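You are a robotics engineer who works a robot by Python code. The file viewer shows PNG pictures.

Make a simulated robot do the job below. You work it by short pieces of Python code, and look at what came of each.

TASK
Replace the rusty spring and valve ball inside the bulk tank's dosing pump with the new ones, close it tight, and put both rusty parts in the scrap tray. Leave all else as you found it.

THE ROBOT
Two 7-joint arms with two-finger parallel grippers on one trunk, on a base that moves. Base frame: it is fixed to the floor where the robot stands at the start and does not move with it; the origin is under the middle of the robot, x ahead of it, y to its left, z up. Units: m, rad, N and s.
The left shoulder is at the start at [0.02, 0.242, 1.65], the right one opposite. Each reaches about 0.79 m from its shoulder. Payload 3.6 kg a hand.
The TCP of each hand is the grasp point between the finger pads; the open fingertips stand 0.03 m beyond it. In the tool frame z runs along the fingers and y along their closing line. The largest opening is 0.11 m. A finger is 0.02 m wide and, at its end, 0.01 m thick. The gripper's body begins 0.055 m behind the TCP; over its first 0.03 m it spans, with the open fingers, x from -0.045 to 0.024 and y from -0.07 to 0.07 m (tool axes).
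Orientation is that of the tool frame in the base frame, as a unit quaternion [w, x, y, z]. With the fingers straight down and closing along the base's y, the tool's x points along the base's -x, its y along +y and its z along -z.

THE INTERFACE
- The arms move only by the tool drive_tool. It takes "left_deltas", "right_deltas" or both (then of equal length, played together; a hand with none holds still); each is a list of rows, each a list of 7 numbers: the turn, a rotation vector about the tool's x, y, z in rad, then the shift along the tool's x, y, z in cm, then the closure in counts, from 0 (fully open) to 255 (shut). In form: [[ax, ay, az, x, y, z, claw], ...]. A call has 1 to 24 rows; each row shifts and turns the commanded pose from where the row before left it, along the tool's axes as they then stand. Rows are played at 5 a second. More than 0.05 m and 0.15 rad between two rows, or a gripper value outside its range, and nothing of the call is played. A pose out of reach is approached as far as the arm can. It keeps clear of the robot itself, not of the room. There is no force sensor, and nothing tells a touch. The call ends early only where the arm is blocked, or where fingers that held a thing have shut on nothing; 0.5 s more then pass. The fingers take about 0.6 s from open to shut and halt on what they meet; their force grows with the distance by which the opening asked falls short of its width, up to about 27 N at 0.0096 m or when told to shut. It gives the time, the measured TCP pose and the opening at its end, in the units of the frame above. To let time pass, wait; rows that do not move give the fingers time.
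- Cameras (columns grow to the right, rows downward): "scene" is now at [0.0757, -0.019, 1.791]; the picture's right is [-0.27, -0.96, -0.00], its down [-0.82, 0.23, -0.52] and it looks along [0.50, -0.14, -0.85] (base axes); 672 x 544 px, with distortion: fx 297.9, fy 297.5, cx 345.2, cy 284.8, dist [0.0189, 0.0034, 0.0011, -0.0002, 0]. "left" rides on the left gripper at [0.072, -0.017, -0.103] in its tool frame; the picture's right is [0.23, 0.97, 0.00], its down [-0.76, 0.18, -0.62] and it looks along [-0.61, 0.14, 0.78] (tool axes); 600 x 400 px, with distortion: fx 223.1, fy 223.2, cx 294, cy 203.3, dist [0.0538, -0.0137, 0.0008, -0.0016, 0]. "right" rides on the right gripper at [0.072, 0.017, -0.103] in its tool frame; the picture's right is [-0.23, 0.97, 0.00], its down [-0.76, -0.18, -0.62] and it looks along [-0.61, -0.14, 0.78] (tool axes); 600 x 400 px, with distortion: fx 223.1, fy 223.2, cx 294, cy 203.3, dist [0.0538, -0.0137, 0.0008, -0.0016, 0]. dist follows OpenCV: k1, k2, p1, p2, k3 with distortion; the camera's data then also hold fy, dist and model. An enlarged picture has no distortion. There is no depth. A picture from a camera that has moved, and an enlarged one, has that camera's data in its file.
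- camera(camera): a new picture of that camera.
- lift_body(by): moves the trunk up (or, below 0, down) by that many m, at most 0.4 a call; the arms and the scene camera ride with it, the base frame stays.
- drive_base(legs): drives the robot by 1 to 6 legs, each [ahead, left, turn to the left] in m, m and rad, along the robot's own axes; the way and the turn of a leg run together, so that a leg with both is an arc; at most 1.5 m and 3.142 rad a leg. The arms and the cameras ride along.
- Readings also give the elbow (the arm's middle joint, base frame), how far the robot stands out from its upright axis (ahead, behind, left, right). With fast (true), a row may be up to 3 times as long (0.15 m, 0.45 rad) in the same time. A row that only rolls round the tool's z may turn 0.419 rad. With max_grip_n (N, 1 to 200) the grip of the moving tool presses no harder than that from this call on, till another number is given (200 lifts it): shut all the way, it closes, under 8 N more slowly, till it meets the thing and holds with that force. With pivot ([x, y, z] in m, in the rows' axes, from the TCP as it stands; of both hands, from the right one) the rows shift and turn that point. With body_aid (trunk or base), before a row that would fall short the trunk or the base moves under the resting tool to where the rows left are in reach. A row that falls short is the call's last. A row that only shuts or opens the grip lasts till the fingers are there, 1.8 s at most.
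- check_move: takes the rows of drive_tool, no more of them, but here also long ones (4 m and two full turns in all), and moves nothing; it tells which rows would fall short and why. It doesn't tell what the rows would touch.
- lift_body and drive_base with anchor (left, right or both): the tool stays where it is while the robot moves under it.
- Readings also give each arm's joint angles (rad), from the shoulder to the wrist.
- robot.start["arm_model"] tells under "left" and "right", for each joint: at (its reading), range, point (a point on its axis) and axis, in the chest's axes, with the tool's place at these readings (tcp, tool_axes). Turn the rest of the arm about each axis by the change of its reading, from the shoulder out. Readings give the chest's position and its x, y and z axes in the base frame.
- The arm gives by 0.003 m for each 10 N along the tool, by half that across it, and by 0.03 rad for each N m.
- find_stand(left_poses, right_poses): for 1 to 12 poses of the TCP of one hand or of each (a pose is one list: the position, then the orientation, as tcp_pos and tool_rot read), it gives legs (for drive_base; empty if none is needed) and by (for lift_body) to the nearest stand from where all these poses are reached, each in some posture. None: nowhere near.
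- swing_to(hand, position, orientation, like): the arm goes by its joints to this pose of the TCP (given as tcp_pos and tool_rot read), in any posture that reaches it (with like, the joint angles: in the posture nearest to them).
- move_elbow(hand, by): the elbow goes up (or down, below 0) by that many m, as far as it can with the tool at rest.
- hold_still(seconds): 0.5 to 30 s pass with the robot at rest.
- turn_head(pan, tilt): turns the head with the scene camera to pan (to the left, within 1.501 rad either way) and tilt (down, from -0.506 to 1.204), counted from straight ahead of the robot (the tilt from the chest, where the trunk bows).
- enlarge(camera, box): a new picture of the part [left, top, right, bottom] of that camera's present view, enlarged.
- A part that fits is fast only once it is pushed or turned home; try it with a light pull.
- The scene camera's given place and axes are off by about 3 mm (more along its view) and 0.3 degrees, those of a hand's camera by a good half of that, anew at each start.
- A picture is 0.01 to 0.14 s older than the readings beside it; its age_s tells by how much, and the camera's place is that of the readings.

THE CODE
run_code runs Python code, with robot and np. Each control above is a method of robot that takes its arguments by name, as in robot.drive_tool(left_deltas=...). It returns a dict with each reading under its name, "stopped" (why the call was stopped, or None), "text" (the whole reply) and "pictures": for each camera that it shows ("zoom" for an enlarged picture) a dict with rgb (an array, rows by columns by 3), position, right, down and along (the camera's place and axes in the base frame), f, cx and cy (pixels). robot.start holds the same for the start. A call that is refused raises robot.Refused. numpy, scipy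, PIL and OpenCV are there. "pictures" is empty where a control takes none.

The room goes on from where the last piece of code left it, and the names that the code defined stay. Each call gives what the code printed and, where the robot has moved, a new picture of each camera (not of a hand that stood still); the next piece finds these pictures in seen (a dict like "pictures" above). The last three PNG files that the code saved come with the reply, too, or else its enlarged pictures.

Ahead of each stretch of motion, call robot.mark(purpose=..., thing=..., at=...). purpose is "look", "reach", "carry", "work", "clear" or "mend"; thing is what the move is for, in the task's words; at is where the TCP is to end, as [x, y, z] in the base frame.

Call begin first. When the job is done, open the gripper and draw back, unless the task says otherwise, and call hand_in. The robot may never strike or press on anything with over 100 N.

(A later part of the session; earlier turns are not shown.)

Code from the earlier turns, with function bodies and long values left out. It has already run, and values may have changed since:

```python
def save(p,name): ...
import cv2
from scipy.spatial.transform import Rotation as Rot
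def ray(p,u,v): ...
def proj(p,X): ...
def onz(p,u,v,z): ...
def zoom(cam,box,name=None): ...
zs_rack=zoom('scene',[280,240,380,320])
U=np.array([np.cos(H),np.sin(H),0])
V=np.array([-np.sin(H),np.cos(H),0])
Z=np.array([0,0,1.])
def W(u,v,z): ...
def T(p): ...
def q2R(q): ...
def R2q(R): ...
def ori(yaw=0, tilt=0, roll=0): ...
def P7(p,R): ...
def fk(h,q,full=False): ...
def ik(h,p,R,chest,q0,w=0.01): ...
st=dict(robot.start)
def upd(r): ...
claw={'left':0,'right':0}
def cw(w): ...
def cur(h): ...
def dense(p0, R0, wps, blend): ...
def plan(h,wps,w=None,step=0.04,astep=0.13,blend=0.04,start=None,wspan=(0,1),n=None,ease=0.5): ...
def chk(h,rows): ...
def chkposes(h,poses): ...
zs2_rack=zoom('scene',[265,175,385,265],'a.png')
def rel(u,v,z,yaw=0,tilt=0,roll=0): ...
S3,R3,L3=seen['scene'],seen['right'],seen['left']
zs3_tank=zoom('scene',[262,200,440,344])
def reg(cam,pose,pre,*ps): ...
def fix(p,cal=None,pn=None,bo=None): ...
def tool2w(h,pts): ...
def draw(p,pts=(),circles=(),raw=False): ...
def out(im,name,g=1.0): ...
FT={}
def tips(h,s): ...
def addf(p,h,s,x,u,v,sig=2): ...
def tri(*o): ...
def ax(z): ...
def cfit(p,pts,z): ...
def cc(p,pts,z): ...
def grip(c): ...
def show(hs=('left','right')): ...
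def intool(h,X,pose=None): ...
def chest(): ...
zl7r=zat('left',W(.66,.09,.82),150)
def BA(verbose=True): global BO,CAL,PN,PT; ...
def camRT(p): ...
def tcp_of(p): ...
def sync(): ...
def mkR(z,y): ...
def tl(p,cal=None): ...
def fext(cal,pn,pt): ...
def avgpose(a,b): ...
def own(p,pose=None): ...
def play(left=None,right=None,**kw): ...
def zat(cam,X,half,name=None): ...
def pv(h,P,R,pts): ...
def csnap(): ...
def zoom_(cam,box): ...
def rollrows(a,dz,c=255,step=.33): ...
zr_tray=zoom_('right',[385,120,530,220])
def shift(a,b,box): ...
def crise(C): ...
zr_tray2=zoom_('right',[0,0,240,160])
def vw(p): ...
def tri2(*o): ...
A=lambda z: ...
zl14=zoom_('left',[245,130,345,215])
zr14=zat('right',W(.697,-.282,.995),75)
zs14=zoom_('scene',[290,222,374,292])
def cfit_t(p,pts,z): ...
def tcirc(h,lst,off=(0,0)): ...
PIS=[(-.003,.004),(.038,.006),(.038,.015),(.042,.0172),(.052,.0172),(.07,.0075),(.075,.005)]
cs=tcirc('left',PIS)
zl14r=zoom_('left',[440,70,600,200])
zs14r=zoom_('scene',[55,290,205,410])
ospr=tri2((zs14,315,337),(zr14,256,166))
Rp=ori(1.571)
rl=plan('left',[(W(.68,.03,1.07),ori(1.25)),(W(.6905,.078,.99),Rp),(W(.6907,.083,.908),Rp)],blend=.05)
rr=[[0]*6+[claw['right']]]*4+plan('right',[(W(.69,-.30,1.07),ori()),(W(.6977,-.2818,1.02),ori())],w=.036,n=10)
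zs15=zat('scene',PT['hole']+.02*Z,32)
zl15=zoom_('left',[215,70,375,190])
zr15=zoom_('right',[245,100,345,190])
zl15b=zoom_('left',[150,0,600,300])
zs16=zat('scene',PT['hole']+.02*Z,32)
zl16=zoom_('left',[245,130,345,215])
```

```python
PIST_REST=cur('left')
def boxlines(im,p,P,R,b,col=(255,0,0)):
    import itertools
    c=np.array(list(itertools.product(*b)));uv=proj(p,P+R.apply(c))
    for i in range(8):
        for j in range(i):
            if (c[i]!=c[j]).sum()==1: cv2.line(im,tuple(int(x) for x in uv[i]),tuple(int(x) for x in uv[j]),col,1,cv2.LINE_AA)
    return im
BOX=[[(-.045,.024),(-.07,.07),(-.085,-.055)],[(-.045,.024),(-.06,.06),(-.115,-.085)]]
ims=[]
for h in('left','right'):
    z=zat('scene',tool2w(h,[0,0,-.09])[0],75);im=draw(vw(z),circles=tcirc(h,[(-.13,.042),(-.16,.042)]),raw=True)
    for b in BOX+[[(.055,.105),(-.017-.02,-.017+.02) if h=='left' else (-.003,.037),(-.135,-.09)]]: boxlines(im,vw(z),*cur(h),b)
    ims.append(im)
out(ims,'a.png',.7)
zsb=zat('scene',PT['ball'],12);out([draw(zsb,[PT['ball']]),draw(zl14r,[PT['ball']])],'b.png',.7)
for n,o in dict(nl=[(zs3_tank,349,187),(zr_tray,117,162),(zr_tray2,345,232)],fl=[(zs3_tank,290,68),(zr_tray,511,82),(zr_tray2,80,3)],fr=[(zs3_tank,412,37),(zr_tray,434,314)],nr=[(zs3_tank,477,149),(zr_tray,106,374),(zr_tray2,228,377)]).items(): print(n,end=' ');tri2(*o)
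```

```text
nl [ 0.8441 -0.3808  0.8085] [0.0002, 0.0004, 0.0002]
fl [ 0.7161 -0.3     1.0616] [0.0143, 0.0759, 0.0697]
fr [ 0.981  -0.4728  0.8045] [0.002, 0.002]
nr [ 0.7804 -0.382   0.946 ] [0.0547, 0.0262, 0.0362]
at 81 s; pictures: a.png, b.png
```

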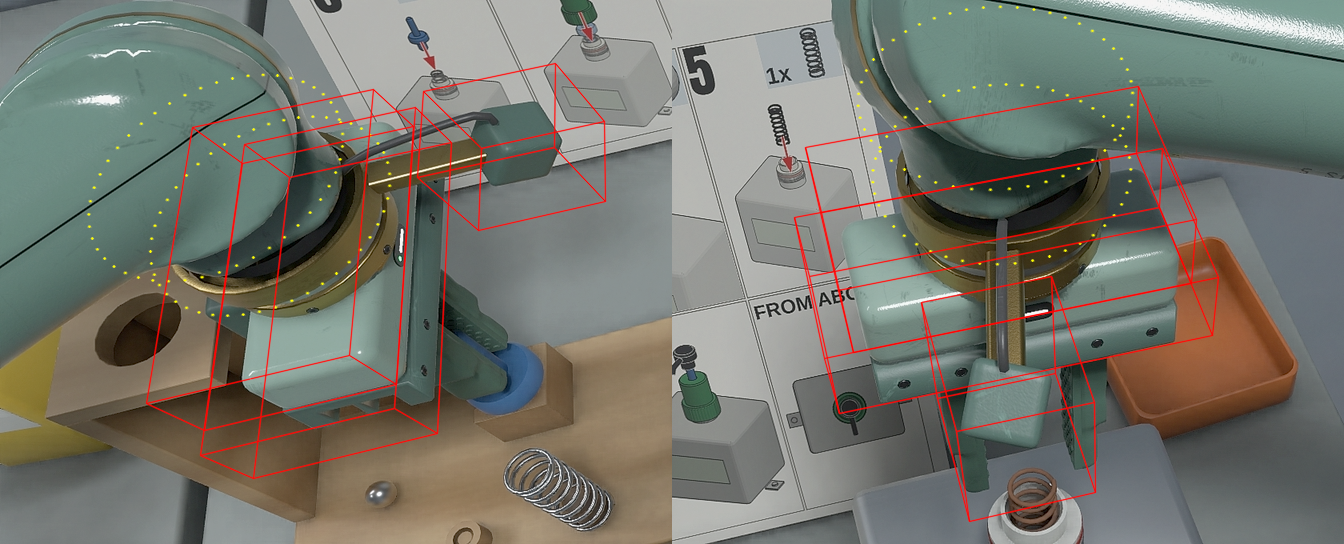

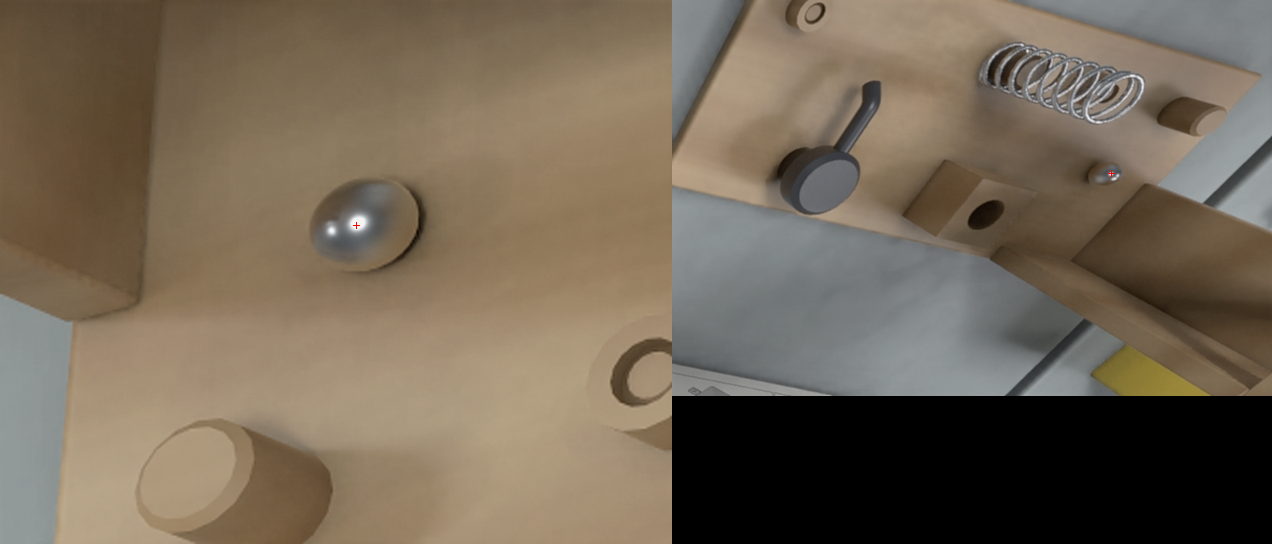

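```python
for n,o in dict(fl=[(zs3_tank,290,68),(zr_tray,511,82),(zr_tray2,228,377)],nr=[(zs3_tank,477,149),(zr_tray,106,374),(zr_tray2,80,3)]).items(): print(n,end=' ');tri2(*o)
q=fix(zsb);d=lambda a,b:np.arccos(ray(q,*a)[1]@ray(q,*b)[1])*np.linalg.norm(PT['ball']-q['position'])
print('ball dia',d((345,183),(370,270)),d((310,238),(407,210)))
def bpts(b,s=.003):
    g=np.stack(np.meshgrid(*[np.linspace(a,c,max(2,int((c-a)/s)+1)) for a,c in b]),-1).reshape(-1,3);return g
def cpts(u,v,r,z0,z1): return np.array([[u+r*np.cos(a),v+r*np.sin(a),z] for a in np.linspace(0,6.28,16) for z in np.linspace(z0,z1,8)])
M=np.stack([U,V,Z])
OB={k:v@M for k,v in dict(plate=bpts([(.658,.72),(.136,.197),(.935,.949)]),side=bpts([(.659,.72),(.1875,.197),(.79,.94)]),back=bpts([(.71,.72),(.137,.197),(.79,.94)]),
  big=cpts(.6237,.1657,.008,.79,.811),cupL=cpts(.625,.1114,.009,.79,.802),spring=cpts(.6256,.056,.012,.79,.859),pist=np.r_[cpts(.69,.0824,.006,.83,.876),cpts(.69,.0824,.022,.79,.835)],
  head=np.r_[cpts(.6966,-.0128,.017,.79,.822),cpts(.665,-.0128,.015,.8,.82)]).items()}
def gdist(X,P,R,w,h='left'):
    x=R.inv().apply(X-P);s=-1 if h=='left' else 1
    bs=[[(-.045,.024),(-.06,.06),(-.105,-.055)],[(-.01,.01),(w/2,w/2+.011),(0,.03)],[(-.01,.01),(-w/2-.011,-w/2),(0,.03)],[(-.011,.011),(w/2,w/2+.02),(-.055,.012)],[(-.011,.011),(-w/2-.02,-w/2),(-.055,.012)],[(.03,.102),(s*.017-.02,s*.017+.02),(-.135,-.09)]]
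    ds=[np.linalg.norm(np.maximum(np.maximum(np.array(b)[:,0]-x,x-np.array(b)[:,1]),0),axis=1) for b in bs]
    for r,z0,z1 in[(.045,-.14,-.1),(.06,-.25,-.14)]:
        ds.append(np.hypot(np.maximum(np.hypot(x[:,0],x[:,1])-r,0),np.maximum(np.maximum(z0-x[:,2],x[:,2]-z1),0)))
    return np.min(ds)
for yaw in(0,.15,.3):
  for tilt in(.45,.52,.6):
    R=ori(yaw,tilt);P=PT['ball']-R.apply([.002,0,.0255])
    print(yaw,tilt,{k:round(1000*gdist(v,P,R,.024)) for k,v in OB.items() if k!='head'},'tip z',round((P+R.apply([.01,0,.03]))[2]-.7905,4))
```

```text
fl [ 0.9661 -0.3691  0.8092] [0.0009, 0.0014, 0.0022]
nr [ 0.8557 -0.4834  0.8082] [0.0023, 0.0002, 0.0021]
ball dia 0.012794132134325464 0.011606305307142465
0 0.45 {'plate': 11, 'side': 0, 'back': 39, 'big': 10, 'cupL': 14, 'spring': 28, 'pist': 25} tip z 0.0015
0 0.52 {'plate': 20, 'side': 0, 'back': 39, 'big': 9, 'cupL': 13, 'spring': 28, 'pist': 25} tip z 0.0011
0 0.6 {'plate': 29, 'side': 2, 'back': 39, 'big': 7, 'cupL': 12, 'spring': 28, 'pist': 26} tip z 0.0008
0.15 0.45 {'plate': 9, 'side': 0, 'back': 36, 'big': 8, 'cupL': 18, 'spring': 20, 'pist': 21} tip z 0.0015
0.15 0.52 {'plate': 18, 'side': 2, 'back': 36, 'big': 7, 'cupL': 17, 'spring': 20, 'pist': 24} tip z 0.0011
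0.15 0.6 {'plate': 27, 'side': 3, 'back': 36, 'big': 5, 'cupL': 15, 'spring': 20, 'pist': 24} tip z 0.0008
0.3 0.45 {'plate': 7, 'side': 3, 'back': 32, 'big': 6, 'cupL': 22, 'spring': 12, 'pist': 19} tip z 0.0015
0.3 0.52 {'plate': 15, 'side': 6, 'back': 33, 'big': 4, 'cupL': 21, 'spring': 11, 'pist': 21} tip z 0.0011
0.3 0.6 {'plate': 25, 'side': 7, 'back': 33, 'big': 2, 'cupL': 19, 'spring': 11, 'pist': 24} tip z 0.0008
at 81 s; pictures: none, as the robot has not moved
```

```python
def onplane(p,u,v,k,val,pose=None):
    o,d=ray(p,u,v)
    if pose is not None: o=pose[1].inv().apply(o-pose[0]);d=pose[1].inv().apply(d)
    return o+d*(val-o[k])/d[k]
for uv in[(335,46),(298,38),(240,32),(215,55),(160,162),(90,162),(0,340)]: print(uv,onplane(tl(FT['left',-1]),*uv,0,.0096))
z=zat('scene',tool2w('left',[0,0,-.09])[0],75)
for uv in[(432,404),(415,398),(305,428),(283,413),(243,385),(252,335),(378,382),(402,378)]: print(uv,onplane(vw(z),*uv,1,.056,cur('left')))
z=zat('scene',tool2w('right',[0,0,-.09])[0],75)
for uv in[(212,403),(502,343),(207,365),(505,295)]: print(uv,onplane(vw(z),*uv,0,.022,cur('right')))
```

```text
(335, 46) [ 0.0096 -0.0358  0.0298]
(298, 38) [ 0.0096 -0.0393  0.0299]
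(240, 32) [ 0.0096 -0.0444  0.0285]
(215, 55) [ 0.0096 -0.0454  0.0229]
(160, 162) [ 0.0096 -0.0449  0.0027]
(90, 162) [ 0.0096 -0.0497  0.0007]
(0, 340) [ 0.0096 -0.0483 -0.0233]
(432, 404) [ 0.0207  0.056  -0.0536]
(415, 398) [ 0.0187  0.056  -0.0623]
(305, 428) [-0.0244  0.056  -0.0596]
(283, 413) [-0.0226  0.056  -0.0762]
(243, 385) [-0.0194  0.056  -0.1049]
(252, 335) [ 0.0041  0.056  -0.138 ]
(378, 382) [ 0.0157  0.056  -0.0826]
(402, 378) [ 0.0238  0.056  -0.0812]
(212, 403) [ 0.022   0.0538 -0.0533]
(502, 343) [ 0.022  -0.0558 -0.0527]
(207, 365) [ 0.022   0.0526 -0.0739]
(505, 295) [ 0.022  -0.0557 -0.0783]
at 81 s; pictures: 292_zoom.png, 294_zoom.png
```

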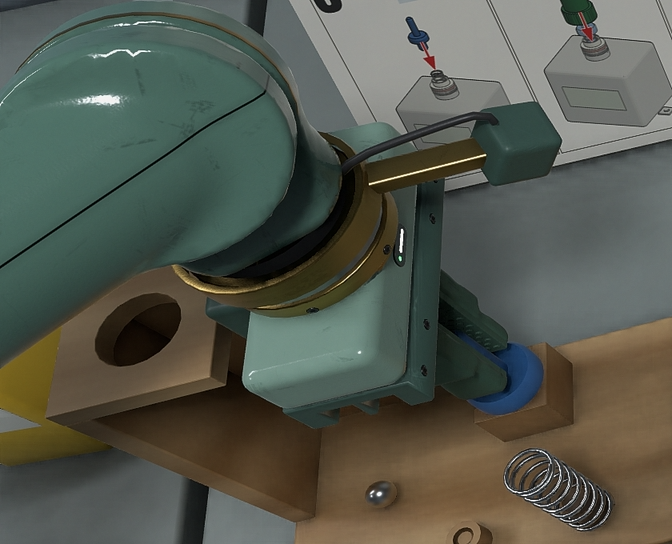

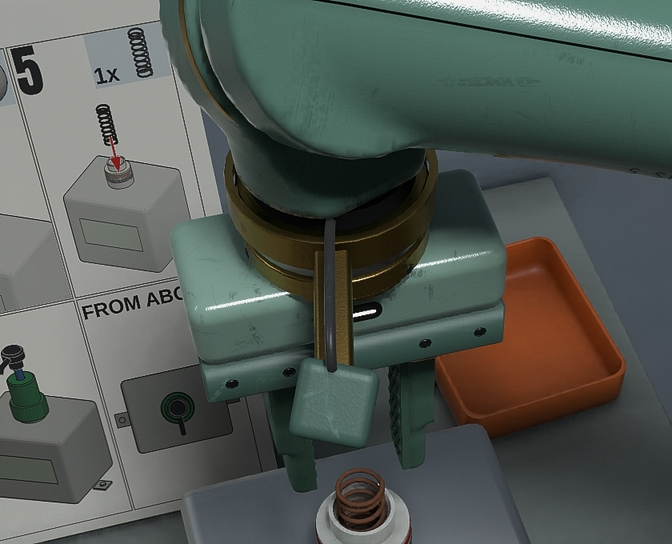

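```python
def gdist(X,P,R,w,h='left'):
    x=R.inv().apply(X-P);s=-1 if h=='left' else 1
    bs=[[(-.025,.025),(-.057,.057),(-.105,-.052)],[(-.045,0),(-.03,.03),(-.105,-.055)],[(-.01,.01),(w/2,w/2+.011),(0,.03)],[(-.01,.01),(-w/2-.011,-w/2),(0,.03)],[(-.011,.011),(w/2,w/2+.0155),(-.055,.003)],[(-.011,.011),(-w/2-.0155,-w/2),(-.055,.003)],[(.03,.102),(s*.017-.02,s*.017+.02),(-.135,-.09)]]
    ds=[np.linalg.norm(np.maximum(np.maximum(np.array(b)[:,0]-x,x-np.array(b)[:,1]),0),axis=1) for b in bs]
    for r,z0,z1 in[(.043,-.14,-.1),(.06,-.25,-.14)]:
        ds.append(np.hypot(np.maximum(np.hypot(x[:,0],x[:,1])-r,0),np.maximum(np.maximum(z0-x[:,2],x[:,2]-z1),0)))
    return np.min(ds)
def poses_of(h,rows,start=None):
    P,R=start or cur(h);o=[]
    for w in rows:
        for k in range(3): o.append((P+R.apply(np.array(w[3:6])/100)*(k+1)/3,R*Rot.from_rotvec(np.array(w[:3])*(k+1)/3),.11*(1-w[6]/255)))
        P,R=o[-1][:2]
    return o
def clear(h,rows,start=None,obs=None):
    ps=poses_of(h,rows,start);return {k:round(1000*min(gdist(v,P,R,w,h) for P,R,w in ps)) for k,v in (obs or OB).items()}
Rb=ori(.1,.5);Pb=PT['ball']-Rb.apply([.002,0,.0255])
print({k:round(1000*gdist(v,Pb,Rb,.024)) for k,v in OB.items()})
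Pb0=Pb-Rb.apply([0,0,.05])
rl=grip(cw(.026));c0=claw['left'];claw['left']=cw(.026)
rl+=plan('left',[(W(.691,.082,.935),Rp),(W(.62,.085,.955),ori(1.0,.15)),(Pb0-Rb.apply([0,0,.05])+W(-.005,-.01,0),ori(.25,.45)),(Pb0,Rb)],w=.024,blend=.025);claw['left']=c0
c=clear('left',rl);print(c,len(rl));chk('left',rl)
```

```text
{'plate': 16, 'side': 4, 'back': 37, 'big': 8, 'cupL': 18, 'spring': 25, 'pist': 30, 'head': 108}
{'plate': 8, 'side': 19, 'back': 9, 'big': 25, 'cupL': 35, 'spring': 30, 'pist': 6, 'head': 73} 18
every row is in reach
at 81 s; pictures: scene
```

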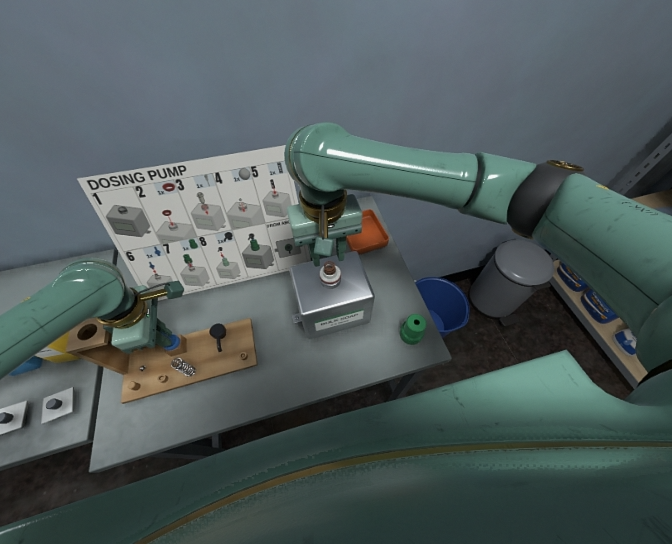

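```python
robot.mark(purpose='clear',thing='pump piston',at=list(Pb0))
play(left=rl);show('left')
robot.mark(purpose='reach',thing='rusty spring',at=list(W(.6977,-.2818,.9895)))
play(right=plan('right',[(W(.6977,-.2818,.9895),ori())],w=.032,step=.015)+grip(255),max_grip_n=12);show('right')
zr17=zoom_('right',[240,105,350,200]);zs17=zoom_('scene',[298,235,366,295]);zl17=zat('left',PT['ball'],45)
out([draw(zs17),draw(zr17)],'a.png',.7);out(draw(vw(zl17),[PT['ball']],raw=True),'b.png',.7)
```

```text
left at [0.6237 0.1495 0.8665] meas-cmd mm [-2.1 -3.2  2.1] mrad [ 1.  1. -0.]
left uvz [0.6237 0.1495 0.8665] z [ 0.4769  0.0492 -0.8776] y [-0.0994  0.995   0.0017] w 0.026 q [0.534, 1.206, -1.311, 1.991, 0.553, -1.007, 1.628] roll [5.236, -2.793]
t 85.5 stopped None chest [ 0.2836 -0.2053  1.3126]
   right at [ 0.6996 -0.2826  0.9897] meas-cmd mm [0.4 1.5 0.2] mrad [-3.  2.  0.]
right uvz [ 0.6996 -0.2826  0.9897] z [-0.0012 -0.0014 -1.    ] y [-0.0008  1.     -0.0014] w 0.0215 q [1.093, 0.396, -1.29, 1.667, 1.773, -2.049, 1.871] roll [1.222, -5.061]
t 87.5 stopped None chest [ 0.2838 -0.2052  1.3126]
at 88 s; pictures: scene, right, left, a.png, b.png
```

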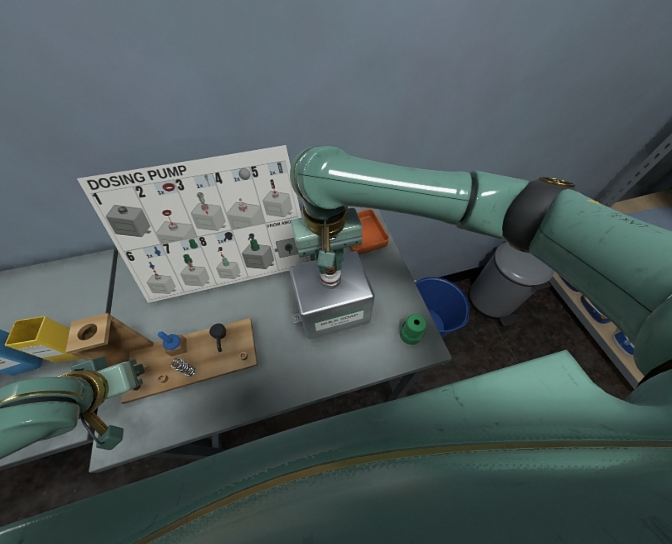

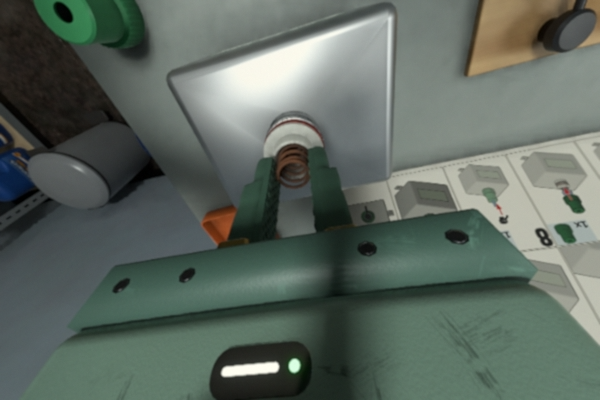

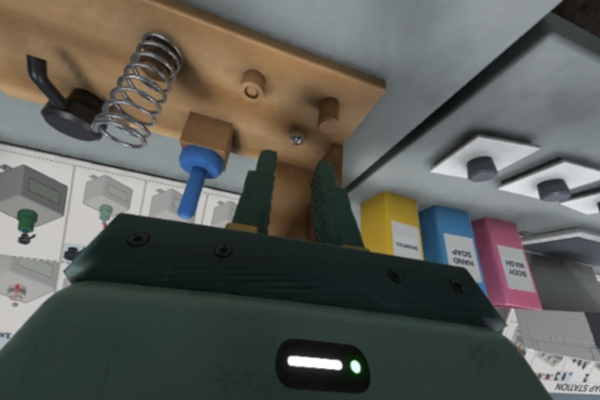

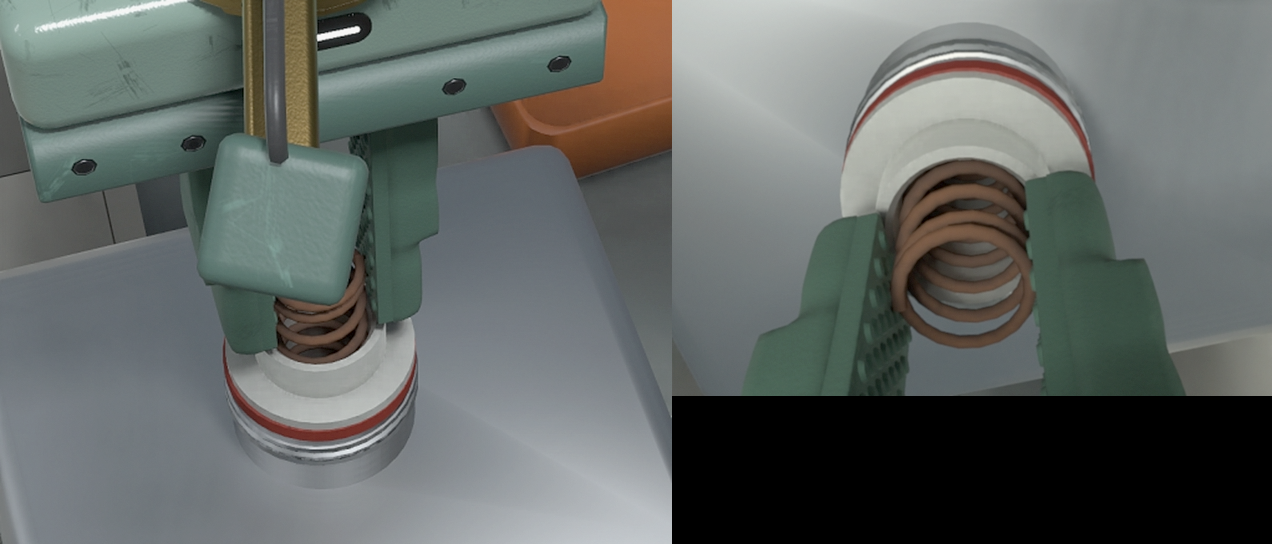

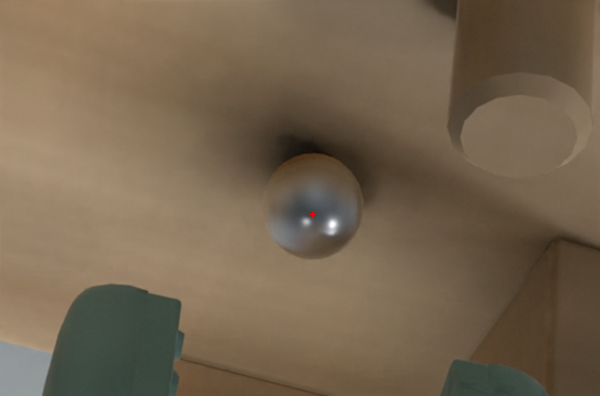

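```python
def seg(a,b,z): return np.array([[*(np.array(a)+(np.array(b)-a)*t),z] for t in np.linspace(0,1,40)])
tc=[(.841,-.378),(.969,-.366),(.981,-.473),(.853,-.486)]
OB2={k:v@M for k,v in dict(tank=np.r_[bpts([(.633,.762),(-.362,-.202),(.914,.917)],.006),bpts([(.633,.762),(-.362,-.36),(.78,.917)],.006),bpts([(.633,.635),(-.362,-.202),(.78,.917)],.006),bpts([(.76,.762),(-.362,-.202),(.78,.917)],.006)],
  tray=np.concatenate([seg(tc[i],tc[(i+1)%4],.809) for i in range(4)]),collar=cpts(.585,-.445,.027,.78,.85),table=bpts([(.5,1),(-.52,-.2),(.779,.78)],.012),
  neck=np.concatenate([cpts(.697,-.2822,r_,.92,.9455) for r_ in(.022,.019,.016)]),card=bpts([(.85,.86),(-.285,-.1),(.78,1.1)],.01)).items()}
Rs=ori(0,.95);Ps=W(.958,-.450,.797)-Rs.apply([0,0,.083]);print(T(Ps))
robot.mark(purpose='carry',thing='rusty spring',at=list(Ps))
r1=plan('right',[(W(.6990,-.2824,1.03),ori())],step=.014,ease=0)
r1+=plan('right',[(W(.6990,-.2824,1.085),ori()),(W(.79,-.44,1.03),ori(0,.6)),(Ps+.025*Z,Rs)],start=(W(.6990,-.2824,1.03),ori()),blend=.03,step=.035)
print(clear('right',r1[4:],start=poses_of('right',r1[:4])[-1][:2],obs=OB2),{k:round(1000*gdist(v,Ps,Rs,.035,'right')) for k,v in OB2.items()},len(r1))
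t=robot.check_move(right_deltas=r1)['text'];print(t)
if t.startswith('every'):
    play(right=r1);show('right')
    zr18=zoom_('right',[200,50,400,200]);zs18=zoom_('scene',[325,195,405,265]);zs18b=zoom_('scene',[310,255,352,292])
    cs=tcirc('right',[(.017,.01),(.083,.01)])
    out([draw(vw(zs18),circles=cs,raw=True),draw(vw(zr18),circles=cs,raw=True)],'a.png',.7);out(draw(zs18b),'b.png',.6)
```

```text
[ 0.8905 -0.45    0.8453]
{'tank': 36, 'tray': 41, 'collar': 106, 'table': 60, 'neck': 77, 'card': 93} {'tank': 30, 'tray': 11, 'collar': 98, 'table': 35, 'neck': 89, 'card': 108} 19
every row is in reach
   right at [ 0.8877 -0.4516  0.8685] meas-cmd mm [-2.6 -0.4 -1.4] mrad [-6.  1. -2.]
right uvz [ 0.8877 -0.4516  0.8685] z [ 0.8142 -0.0033 -0.5806] y [ 0.0017  1.     -0.0032] w 0.0214 q [0.714, 0.478, -1.047, 1.094, 0.096, -0.637, 1.332] roll [3.316, -5.585]
t 91.7 stopped None chest [ 0.2843 -0.2051  1.3141]
at 92 s; pictures: scene, right, a.png, b.png
```

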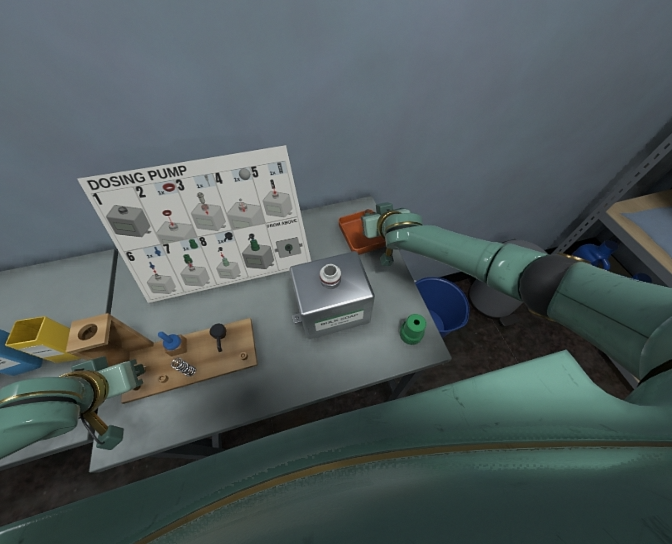

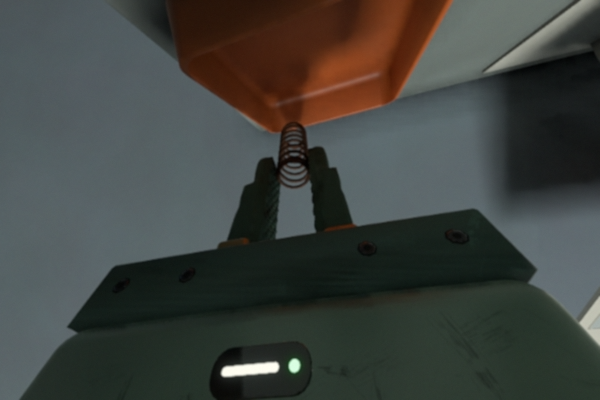

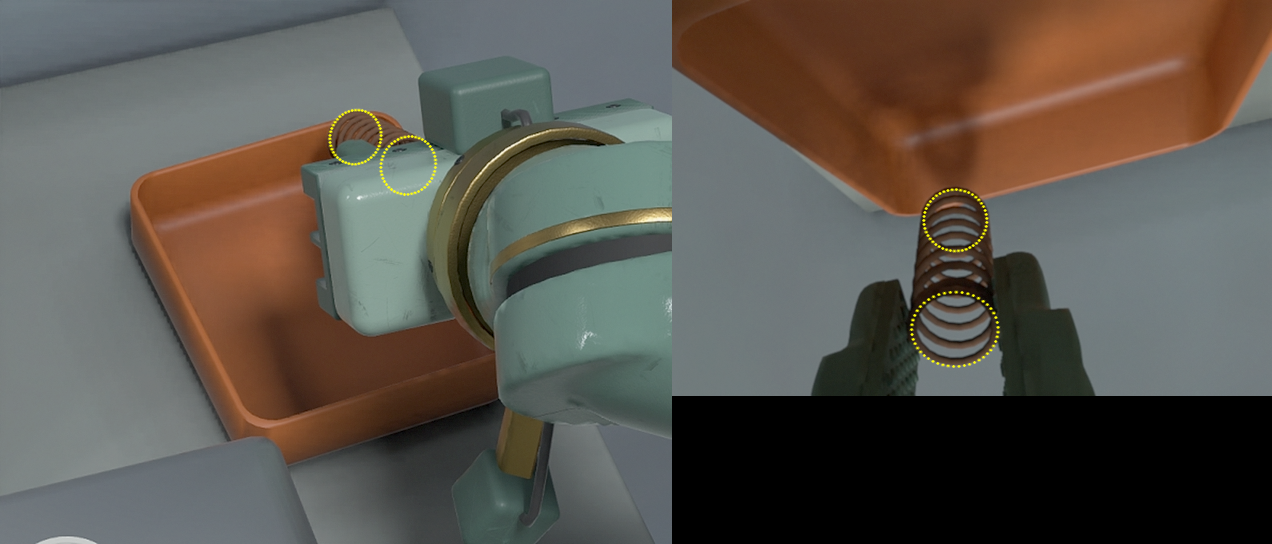

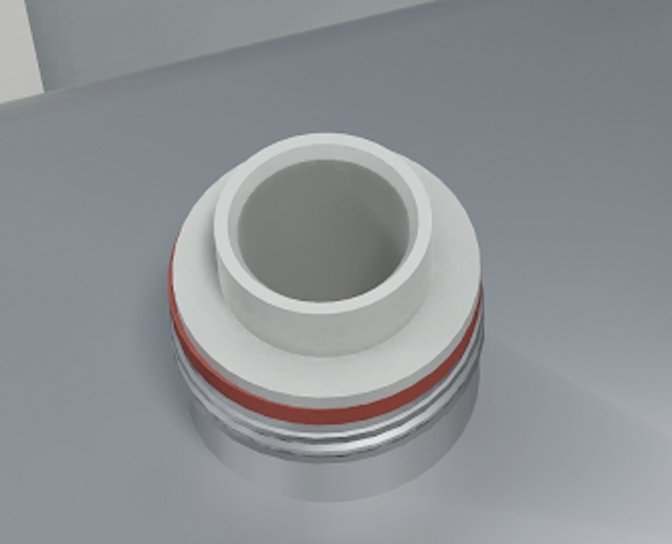

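```python
play(right=plan('right',[(Ps+W(-.002,.002,-.003),Rs)],step=.012)+grip(cw(.036)));show('right')
zr19=zoom_('right',[150,0,450,200]);out(draw(zr19),'a.png',.7)
print('rim',cfit(zs18b,[(214,222),(433,222),(324,133),(324,314)],.957),T(cfit(zs18b,[(214,222),(433,222),(324,133),(324,314)],.957)[0]))
print('rim by right',T(cfit(dict(zr17,**{}),[(205,210),(290,145),(372,178),(240,161)],.957)[0]))
tri2((zs18b,323.5,222),(zr14,218,137))
RIM=W(.6972,-.2822,.957);HO=np.array([.0032,0,.020])
Rh=ori(1.1,1.2);Ph=RIM-Rh.apply(HO);print(T(Ph),{k:round(1000*gdist(v,Ph,Rh,.029,'right'),1) for k,v in OB2.items()})
UPT=Rh.inv().apply(Z)
def hp(m,R): return (W(*m)-R.apply(HO),R)
seq=[(Ps+W(-.05,0,.09),ori(.2,1.0)),(Ph-Rh.apply([0,0,.05])+.01*Z,Rh),(Ph,Rh),(Ph+.175*Z,Rh),hp((.80,-.42,1.08),ori(.7,1.2,-.8)),hp((.885,-.44,.90),ori(.35,1.2,-1.4)),hp((.885,-.44,.85),ori(.35,1.2,-1.5)),hp((.885,-.44,.84),ori(.35,1.2,-2.3))]
q=np.array(st['right_joint angles'])
for P,R in seq:
    q,e=ik('right',P,R,chest(),q);print(T(P),q.round(2),round(e,4),'mouth',T(R.apply(UPT)).round(2),{k:round(1000*gdist(v,P,R,.029,'right')) for k,v in OB2.items()})
chkposes('right',seq)
```

```text
right at [ 0.8897 -0.4474  0.8429] meas-cmd mm [-1.5  0.  -0.8] mrad [ 0. -0. -3.]
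right uvz [ 0.8897 -0.4474  0.8429] z [ 0.8141  0.0022 -0.5808] y [0.0017 1.     0.0061] w 0.0364 q [0.703, 0.403, -1.03, 0.949, -0.014, -0.531, 1.356] roll [3.491, -5.76]
t 93.1 stopped None chest [ 0.2841 -0.2053  1.3141]
rim (array([ 0.5926, -0.461 ,  0.957 ]), np.float64(0.014974906521414309)) [ 0.6958 -0.2821  0.957 ]
rim by right [ 0.6988 -0.2817  0.957 ]
[ 0.6977 -0.2825  0.954 ] [0.0001, 0.0001]
[ 0.6893 -0.2978  0.9672] {'tank': np.float64(30.0), 'tray': np.float64(199.5), 'collar': np.float64(62.3), 'table': np.float64(124.8), 'neck': np.float64(1.6), 'card': np.float64(123.8)}
[ 0.8405 -0.45    0.9353] [ 0.7   0.77 -1.12  1.55  0.22 -0.66  1.27] 0.0 mouth [0.19 0.04 0.98] {'tank': 52, 'tray': 102, 'collar': 91, 'table': 118, 'neck': 116, 'card': 126}
[ 0.6681 -0.3393  0.9953] [ 0.87  1.07 -1.53  1.97 -0.12  0.09  1.01] 0.0 mouth [0. 0. 1.] {'tank': 58, 'tray': 222, 'collar': 83, 'table': 153, 'neck': 36, 'card': 150}
[ 0.6893 -0.2978  0.9672] [ 0.85  0.9  -1.52  1.83 -0.12  0.05  1.01] 0.0 mouth [0. 0. 1.] {'tank': 30, 'tray': 199, 'collar': 62, 'table': 125, 'neck': 2, 'card': 124}
[ 0.6893 -0.2978  1.1422] [ 1.65  1.04 -1.98  2.22  0.31 -0.14  1.14] 0.0 mouth [0. 0. 1.] {'tank': 167, 'tray': 340, 'collar': 232, 'table': 300, 'neck': 177, 'card': 129}
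[ 0.7849 -0.4297  1.0893] [ 1.37  1.16 -1.77  1.93 -0.2  -0.14  0.83] 0.0 mouth [-0.51  0.45  0.74] {'tank': 149, 'tray': 251, 'collar': 230, 'table': 252, 'neck': 173, 'card': 127}
[ 0.8666 -0.4434  0.9078] [ 0.99  0.7  -1.7   1.24 -0.89 -0.47  1.12] 0.0 mouth [-0.58  0.77  0.28] {'tank': 63, 'tray': 69, 'collar': 102, 'table': 90, 'neck': 131, 'card': 138}
[ 0.8665 -0.4434  0.8575] [ 0.94  0.57 -1.77  0.99 -1.17 -0.52  1.39] 0.0 mouth [-0.61  0.77  0.19] {'tank': 65, 'tray': 22, 'collar': 61, 'table': 42, 'neck': 130, 'card': 136}
[ 0.8659 -0.4444  0.8453] [ 0.98  0.52 -1.92  0.91 -1.15 -0.6   0.73] 0.0 mouth [-0.77  0.46 -0.45] {'tank': 56, 'tray': 12, 'collar': 53, 'table': 29, 'neck': 132, 'card': 126}
every row is in reach
at 93 s; pictures: scene, right, a.png
```

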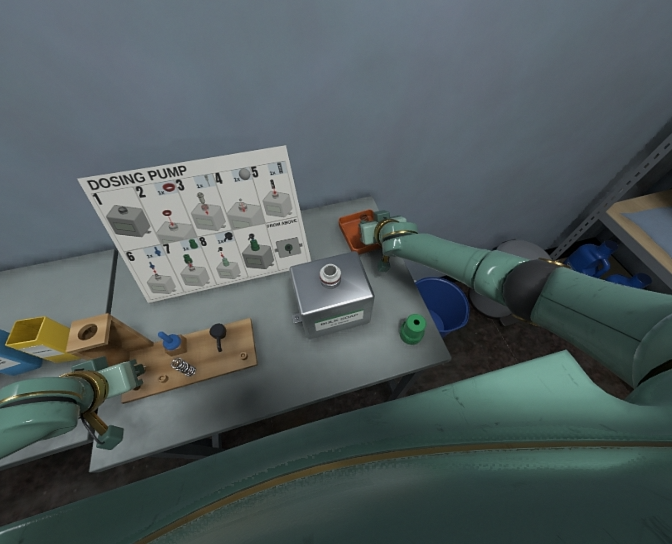

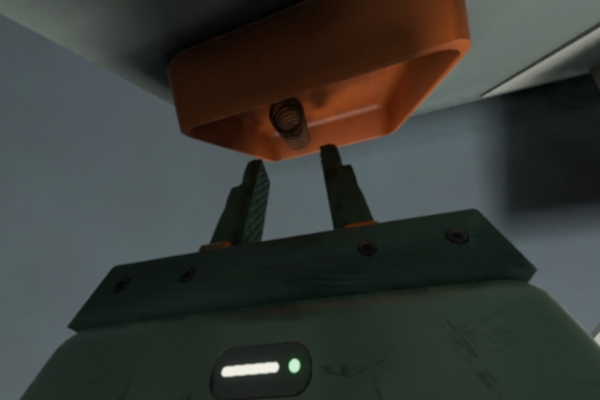

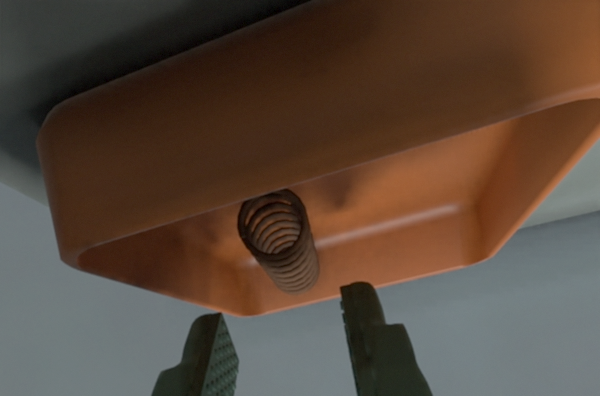

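```python
RIM=W(.6974,-.2823,.955);HO=np.array([.0035,0,.021])
for yaw in(.3,.5,.7):
    Rh=ori(yaw,1.3);Ph=RIM-Rh.apply(HO);UPT=Rh.inv().apply(Z);print('yaw',yaw)
    seq=[(Ps+W(-.05,0,.11),ori(0,1.0)),(Ph-Rh.apply([0,0,.05])+.01*Z,Rh),(Ph,Rh),(Ph+.09*Z,Rh),(Ph+.175*Z,Rh),hp((.81,-.41,1.08),ori(.1,1.15,-.8)),hp((.895,-.44,.90),ori(-.2,1.1,-1.4)),hp((.895,-.44,.845),ori(-.2,1.1,-1.5)),hp((.895,-.44,.84),ori(-.2,1.1,-2.3))]
    q=np.array(st['right_joint angles'])
    for P,R in seq:
        q,e=ik('right',P,R,chest(),q);print(T(P),q.round(2),round(e,4),'mouth',T(R.apply(UPT)).round(2),[round(1000*gdist(v,P,R,.029,'right')) for k,v in OB2.items()])
    chkposes('right',seq)
```

```text
yaw 0.3
[ 0.8405 -0.45    0.9553] [ 0.65  0.71 -1.02  1.63  0.23 -0.98  1.44] 0.0 mouth [ 0.3  -0.    0.96] [51, 122, 110, 138, 107, 115]
[ 0.6329 -0.3022  0.9874] [ 0.24  0.71 -1.2   2.19 -0.52 -1.17  1.71] 0.0 mouth [0. 0. 1.] [53, 245, 114, 133, 32, 182]
[ 0.679 -0.288  0.964] [ 0.29  0.6  -1.14  2.   -0.52 -1.04  1.67] 0.0 mouth [0. 0. 1.] [29, 202, 102, 110, 1, 135]
[ 0.679 -0.288  1.054] [ 0.37  0.63 -1.08  2.27 -0.18 -1.26  1.49] 0.0 mouth [0. 0. 1.] [88, 272, 160, 200, 91, 135]
[ 0.679 -0.288  1.139] [ 0.48  0.58 -0.97  2.46  0.16 -1.54  1.39] 0.0 mouth [0. 0. 1.] [160, 346, 235, 285, 163, 140]
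[ 0.7917 -0.4093  1.0908] [ 0.79  0.88 -1.08  2.11  0.36 -1.27  0.78] 0.0 mouth [-0.04  0.69  0.72] [146, 249, 200, 259, 146, 104]
[ 0.8776 -0.433   0.9101] [ 0.84  0.51 -1.35  1.27 -0.   -1.07  0.57] 0.0 mouth [0.03 0.96 0.27] [15, 74, 121, 93, 49, 90]
[ 0.8775 -0.4329  0.8547] [ 0.8   0.4  -1.39  1.01 -0.18 -0.93  0.6 ] 0.0 mouth [-0.01  0.98  0.18] [0, 23, 75, 38, 31, 93]
[ 0.8761 -0.4335  0.8474] [ 0.92  0.39 -1.67  0.98 -0.08 -0.97 -0.01] 0.0 mouth [-0.38  0.81 -0.45] [0, 16, 68, 31, 31, 84]
every row is in reach
yaw 0.5
[ 0.8405 -0.45    0.9553] [ 0.65  0.71 -1.02  1.63  0.23 -0.98  1.44] 0.0 mouth [ 0.3  -0.    0.96] [51, 122, 110, 138, 107, 115]
[ 0.6382 -0.3146  0.9874] [ 0.26  0.85 -1.15  2.19 -0.56 -0.83  1.63] 0.0 mouth [-0. -0.  1.] [53, 238, 86, 133, 32, 176]
[ 0.6805 -0.2916  0.964 ] [ 0.33  0.71 -1.14  2.   -0.54 -0.74  1.59] 0.0 mouth [-0. -0.  1.] [29, 201, 77, 110, 1, 130]
[ 0.6805 -0.2916  1.054 ] [ 0.48  0.79 -1.14  2.27 -0.15 -0.98  1.44] 0.0 mouth [-0. -0.  1.] [81, 271, 147, 200, 91, 130]
[ 0.6805 -0.2916  1.139 ] [ 0.65  0.8  -1.08  2.46  0.22 -1.23  1.39] 0.0 mouth [-0. -0.  1.] [156, 345, 226, 285, 163, 136]
[ 0.7917 -0.4093  1.0908] [ 0.89  0.91 -1.21  2.11  0.35 -1.27  0.87] 0.0 mouth [-0.04  0.69  0.72] [146, 249, 200, 259, 146, 104]
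[ 0.8776 -0.433   0.9101] [ 0.91  0.52 -1.48  1.27  0.05 -1.1   0.67] 0.0 mouth [0.03 0.96 0.27] [15, 74, 121, 93, 49, 90]
[ 0.8775 -0.4329  0.8547] [ 0.88  0.4  -1.56  1.01 -0.1  -0.96  0.71] 0.0 mouth [-0.01  0.98  0.18] [0, 23, 75, 38, 31, 93]
[ 0.8761 -0.4335  0.8474] [ 0.99  0.37 -1.83  0.98  0.   -0.99  0.1 ] 0.0 mouth [-0.38  0.81 -0.45] [0, 16, 68, 31, 31, 84]
every row is in reach
yaw 0.7
[ 0.8405 -0.45    0.9553] [ 0.65  0.71 -1.02  1.63  0.23 -0.98  1.44] 0.0 mouth [ 0.3  -0.    0.96] [51, 122, 110, 138, 107, 115]
[ 0.6458 -0.3258  0.9874] [ 0.17  0.9  -0.95  2.14 -0.49 -0.4   1.35] 0.0 mouth [-0.  0.  1.] [53, 231, 67, 133, 32, 168]
[ 0.6826 -0.2947  0.964 ] [ 0.3   0.76 -1.03  1.96 -0.46 -0.38  1.31] 0.0 mouth [-0.  0.  1.] [29, 201, 56, 110, 1, 127]
[ 0.6826 -0.2947  1.054 ] [ 0.52  0.89 -1.11  2.23 -0.08 -0.64  1.25] 0.0 mouth [-0.  0.  1.] [73, 270, 139, 200, 91, 127]
[ 0.6826 -0.2947  1.139 ] [ 0.74  0.95 -1.11  2.41  0.28 -0.85  1.23] 0.0 mouth [-0.  0.  1.] [152, 345, 220, 285, 163, 133]
[ 0.7917 -0.4093  1.0908] [ 0.9   0.91 -1.22  2.11  0.35 -1.27  0.88] 0.0 mouth [-0.04  0.69  0.72] [146, 249, 200, 259, 146, 104]
[ 0.8776 -0.433   0.9101] [ 0.92  0.52 -1.5   1.27  0.05 -1.1   0.68] 0.0 mouth [0.03 0.96 0.27] [15, 74, 121, 93, 49, 90]
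[ 0.8775 -0.4329  0.8547] [ 0.89  0.4  -1.57  1.01 -0.09 -0.97  0.72] 0.0 mouth [-0.01  0.98  0.18] [0, 23, 75, 38, 31, 93]
[ 0.8761 -0.4335  0.8474] [ 1.    0.37 -1.84  0.98  0.01 -1.    0.1 ] 0.0 mouth [-0.38  0.81 -0.45] [0, 16, 68, 31, 31, 84]
every row is in reach
at 93 s; pictures: scene
```

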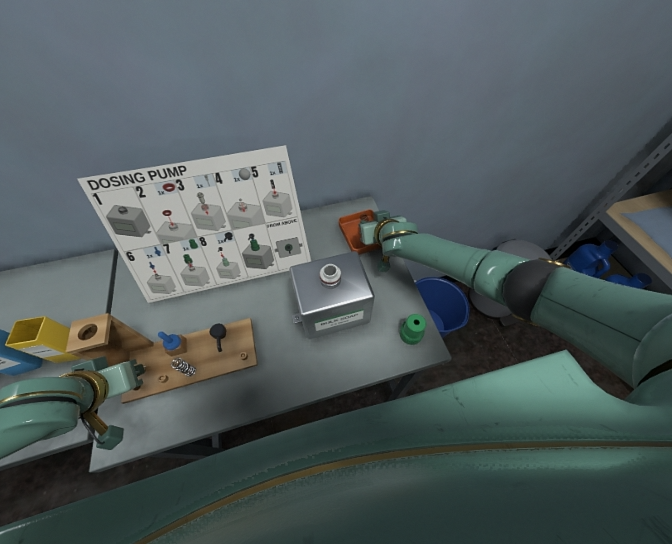

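```python
Rh=ori(.6,1.3);Ph=RIM-Rh.apply(HO);UPT=Rh.inv().apply(Z)
Ph0=Ph-Rh.apply([0,0,.04])+.004*Z
rr=plan('right',[(Ps+W(-.03,0,.07),ori(0,1.0)),(W(.70,-.40,1.03),ori(.4,1.2)),(Ph0+W(-.02,-.02,.025),Rh),(Ph0,Rh)],w=.046,wspan=(.3,1))
c=clear('right',rr,obs=OB2);print(c,len(rr))
robot.mark(purpose='reach',thing='pump housing with the rusty valve ball',at=list(Ph))
if min(c['tank'],c['collar'],c['neck'])>15:
    play(right=rr);show('right')
    zr20=zat('right',RIM-.01*Z,55);zs20=zoom_('scene',[325,195,405,265])
    cs=[(RIM,.015),(RIM-.010*Z,.015),(RIM-.010*Z,.022),(RIM-.038*Z,.0215)]
    out([draw(vw(zr20),circles=cs,raw=True),draw(zs20)],'a.png',.7)
```

```text
{'tank': 28, 'tray': 15, 'collar': 69, 'table': 38, 'neck': 23, 'card': 106} 13
   right at [ 0.6506 -0.3145  0.9787] meas-cmd mm [-0.2  1.2 -0.9] mrad [ 2.  3. -3.]
right uvz [ 0.6506 -0.3145  0.9787] z [ 0.7941  0.5448 -0.2695] y [-0.5649  0.8251  0.0036] w 0.0456 q [0.213, 0.841, -1.033, 2.122, -0.543, -0.581, 1.485] roll [3.665, -5.585]
t 96.7 stopped None chest [ 0.2839 -0.2053  1.3142]
at 97 s; pictures: scene, right, a.png
```

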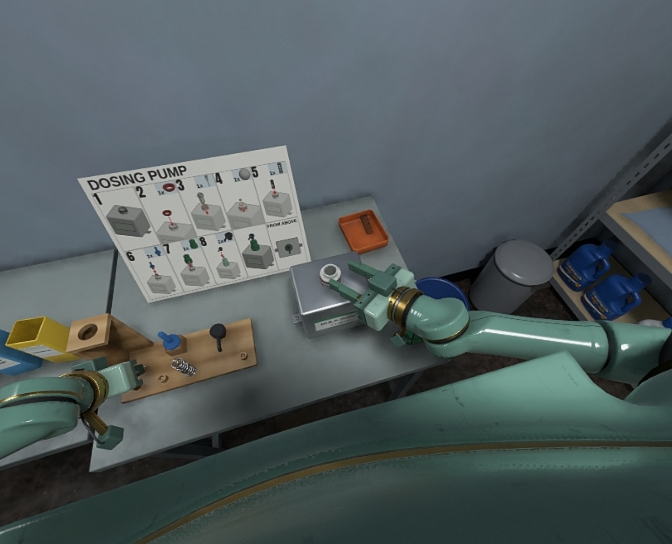

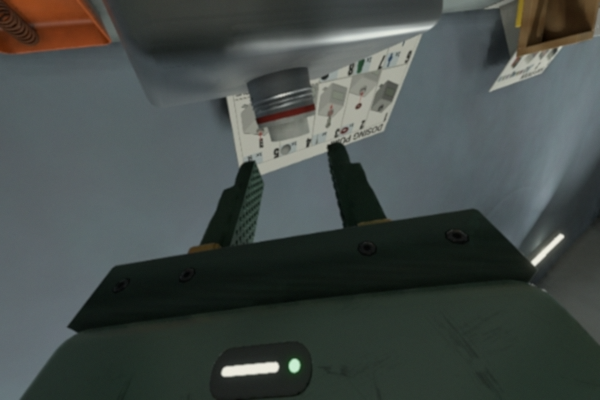

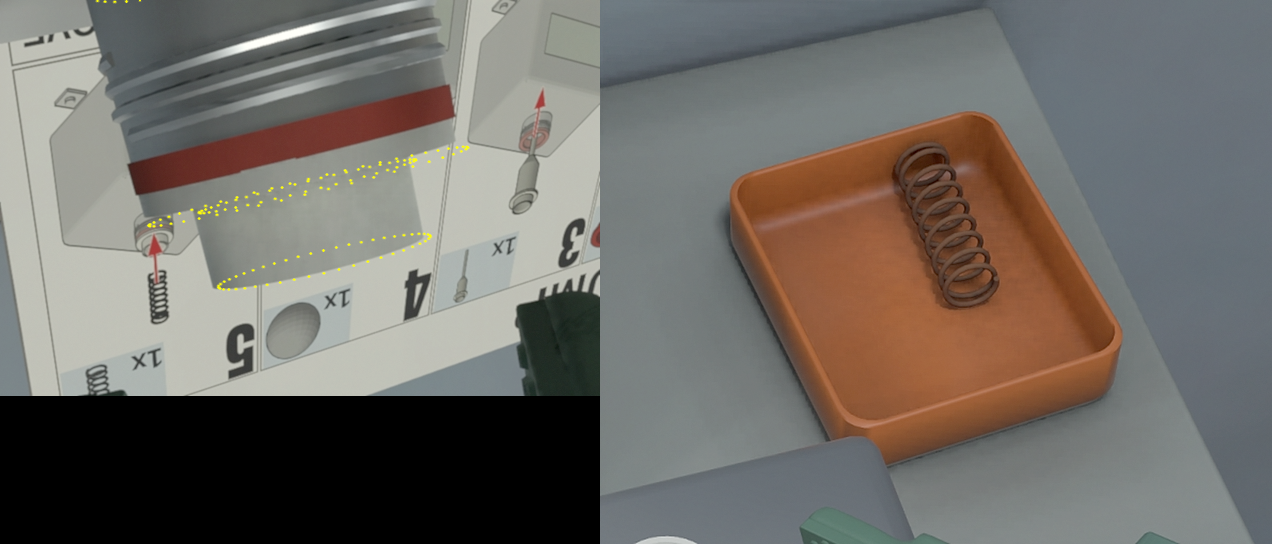

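```python
tri2((zs20,322,165),(zr19,294,270));tri2((zs20,370,287),(zr19,272,222))
Ph=RIM-Rh.apply(HO+[0,.0005,0])
play(right=plan('right',[(Ph,Rh)],w=.04,step=.016));show('right')
print('lowest finger corner z',tool2w('right',[[.01,.015,.03],[.01,-.015,.03]])[:,2])
zr21=zat('right',RIM-.01*Z,55);zs21=zoom_('scene',[305,250,365,298])
out([draw(vw(zr21),circles=cs,raw=True),draw(zs21)],'a.png',.7)
```

```text
[ 0.968  -0.445   0.7954] [0.0007, 0.0007]
[ 0.9039 -0.444   0.7953] [0.0006, 0.0006]
   right at [ 0.681  -0.2937  0.9644] meas-cmd mm [-1.   1.1 -0.5] mrad [ 3.  1. -2.]
right uvz [ 0.681  -0.2937  0.9644] z [ 0.7952  0.5451 -0.2654] y [-0.5654  0.8248 -0.    ] w 0.041 q [0.293, 0.733, -1.054, 1.986, -0.518, -0.545, 1.442] roll [3.665, -5.76]
t 98.1 stopped None chest [ 0.2839 -0.2053  1.3142]
lowest finger corner z [0.9468 0.9468]
at 98 s; pictures: scene, right, a.png
```

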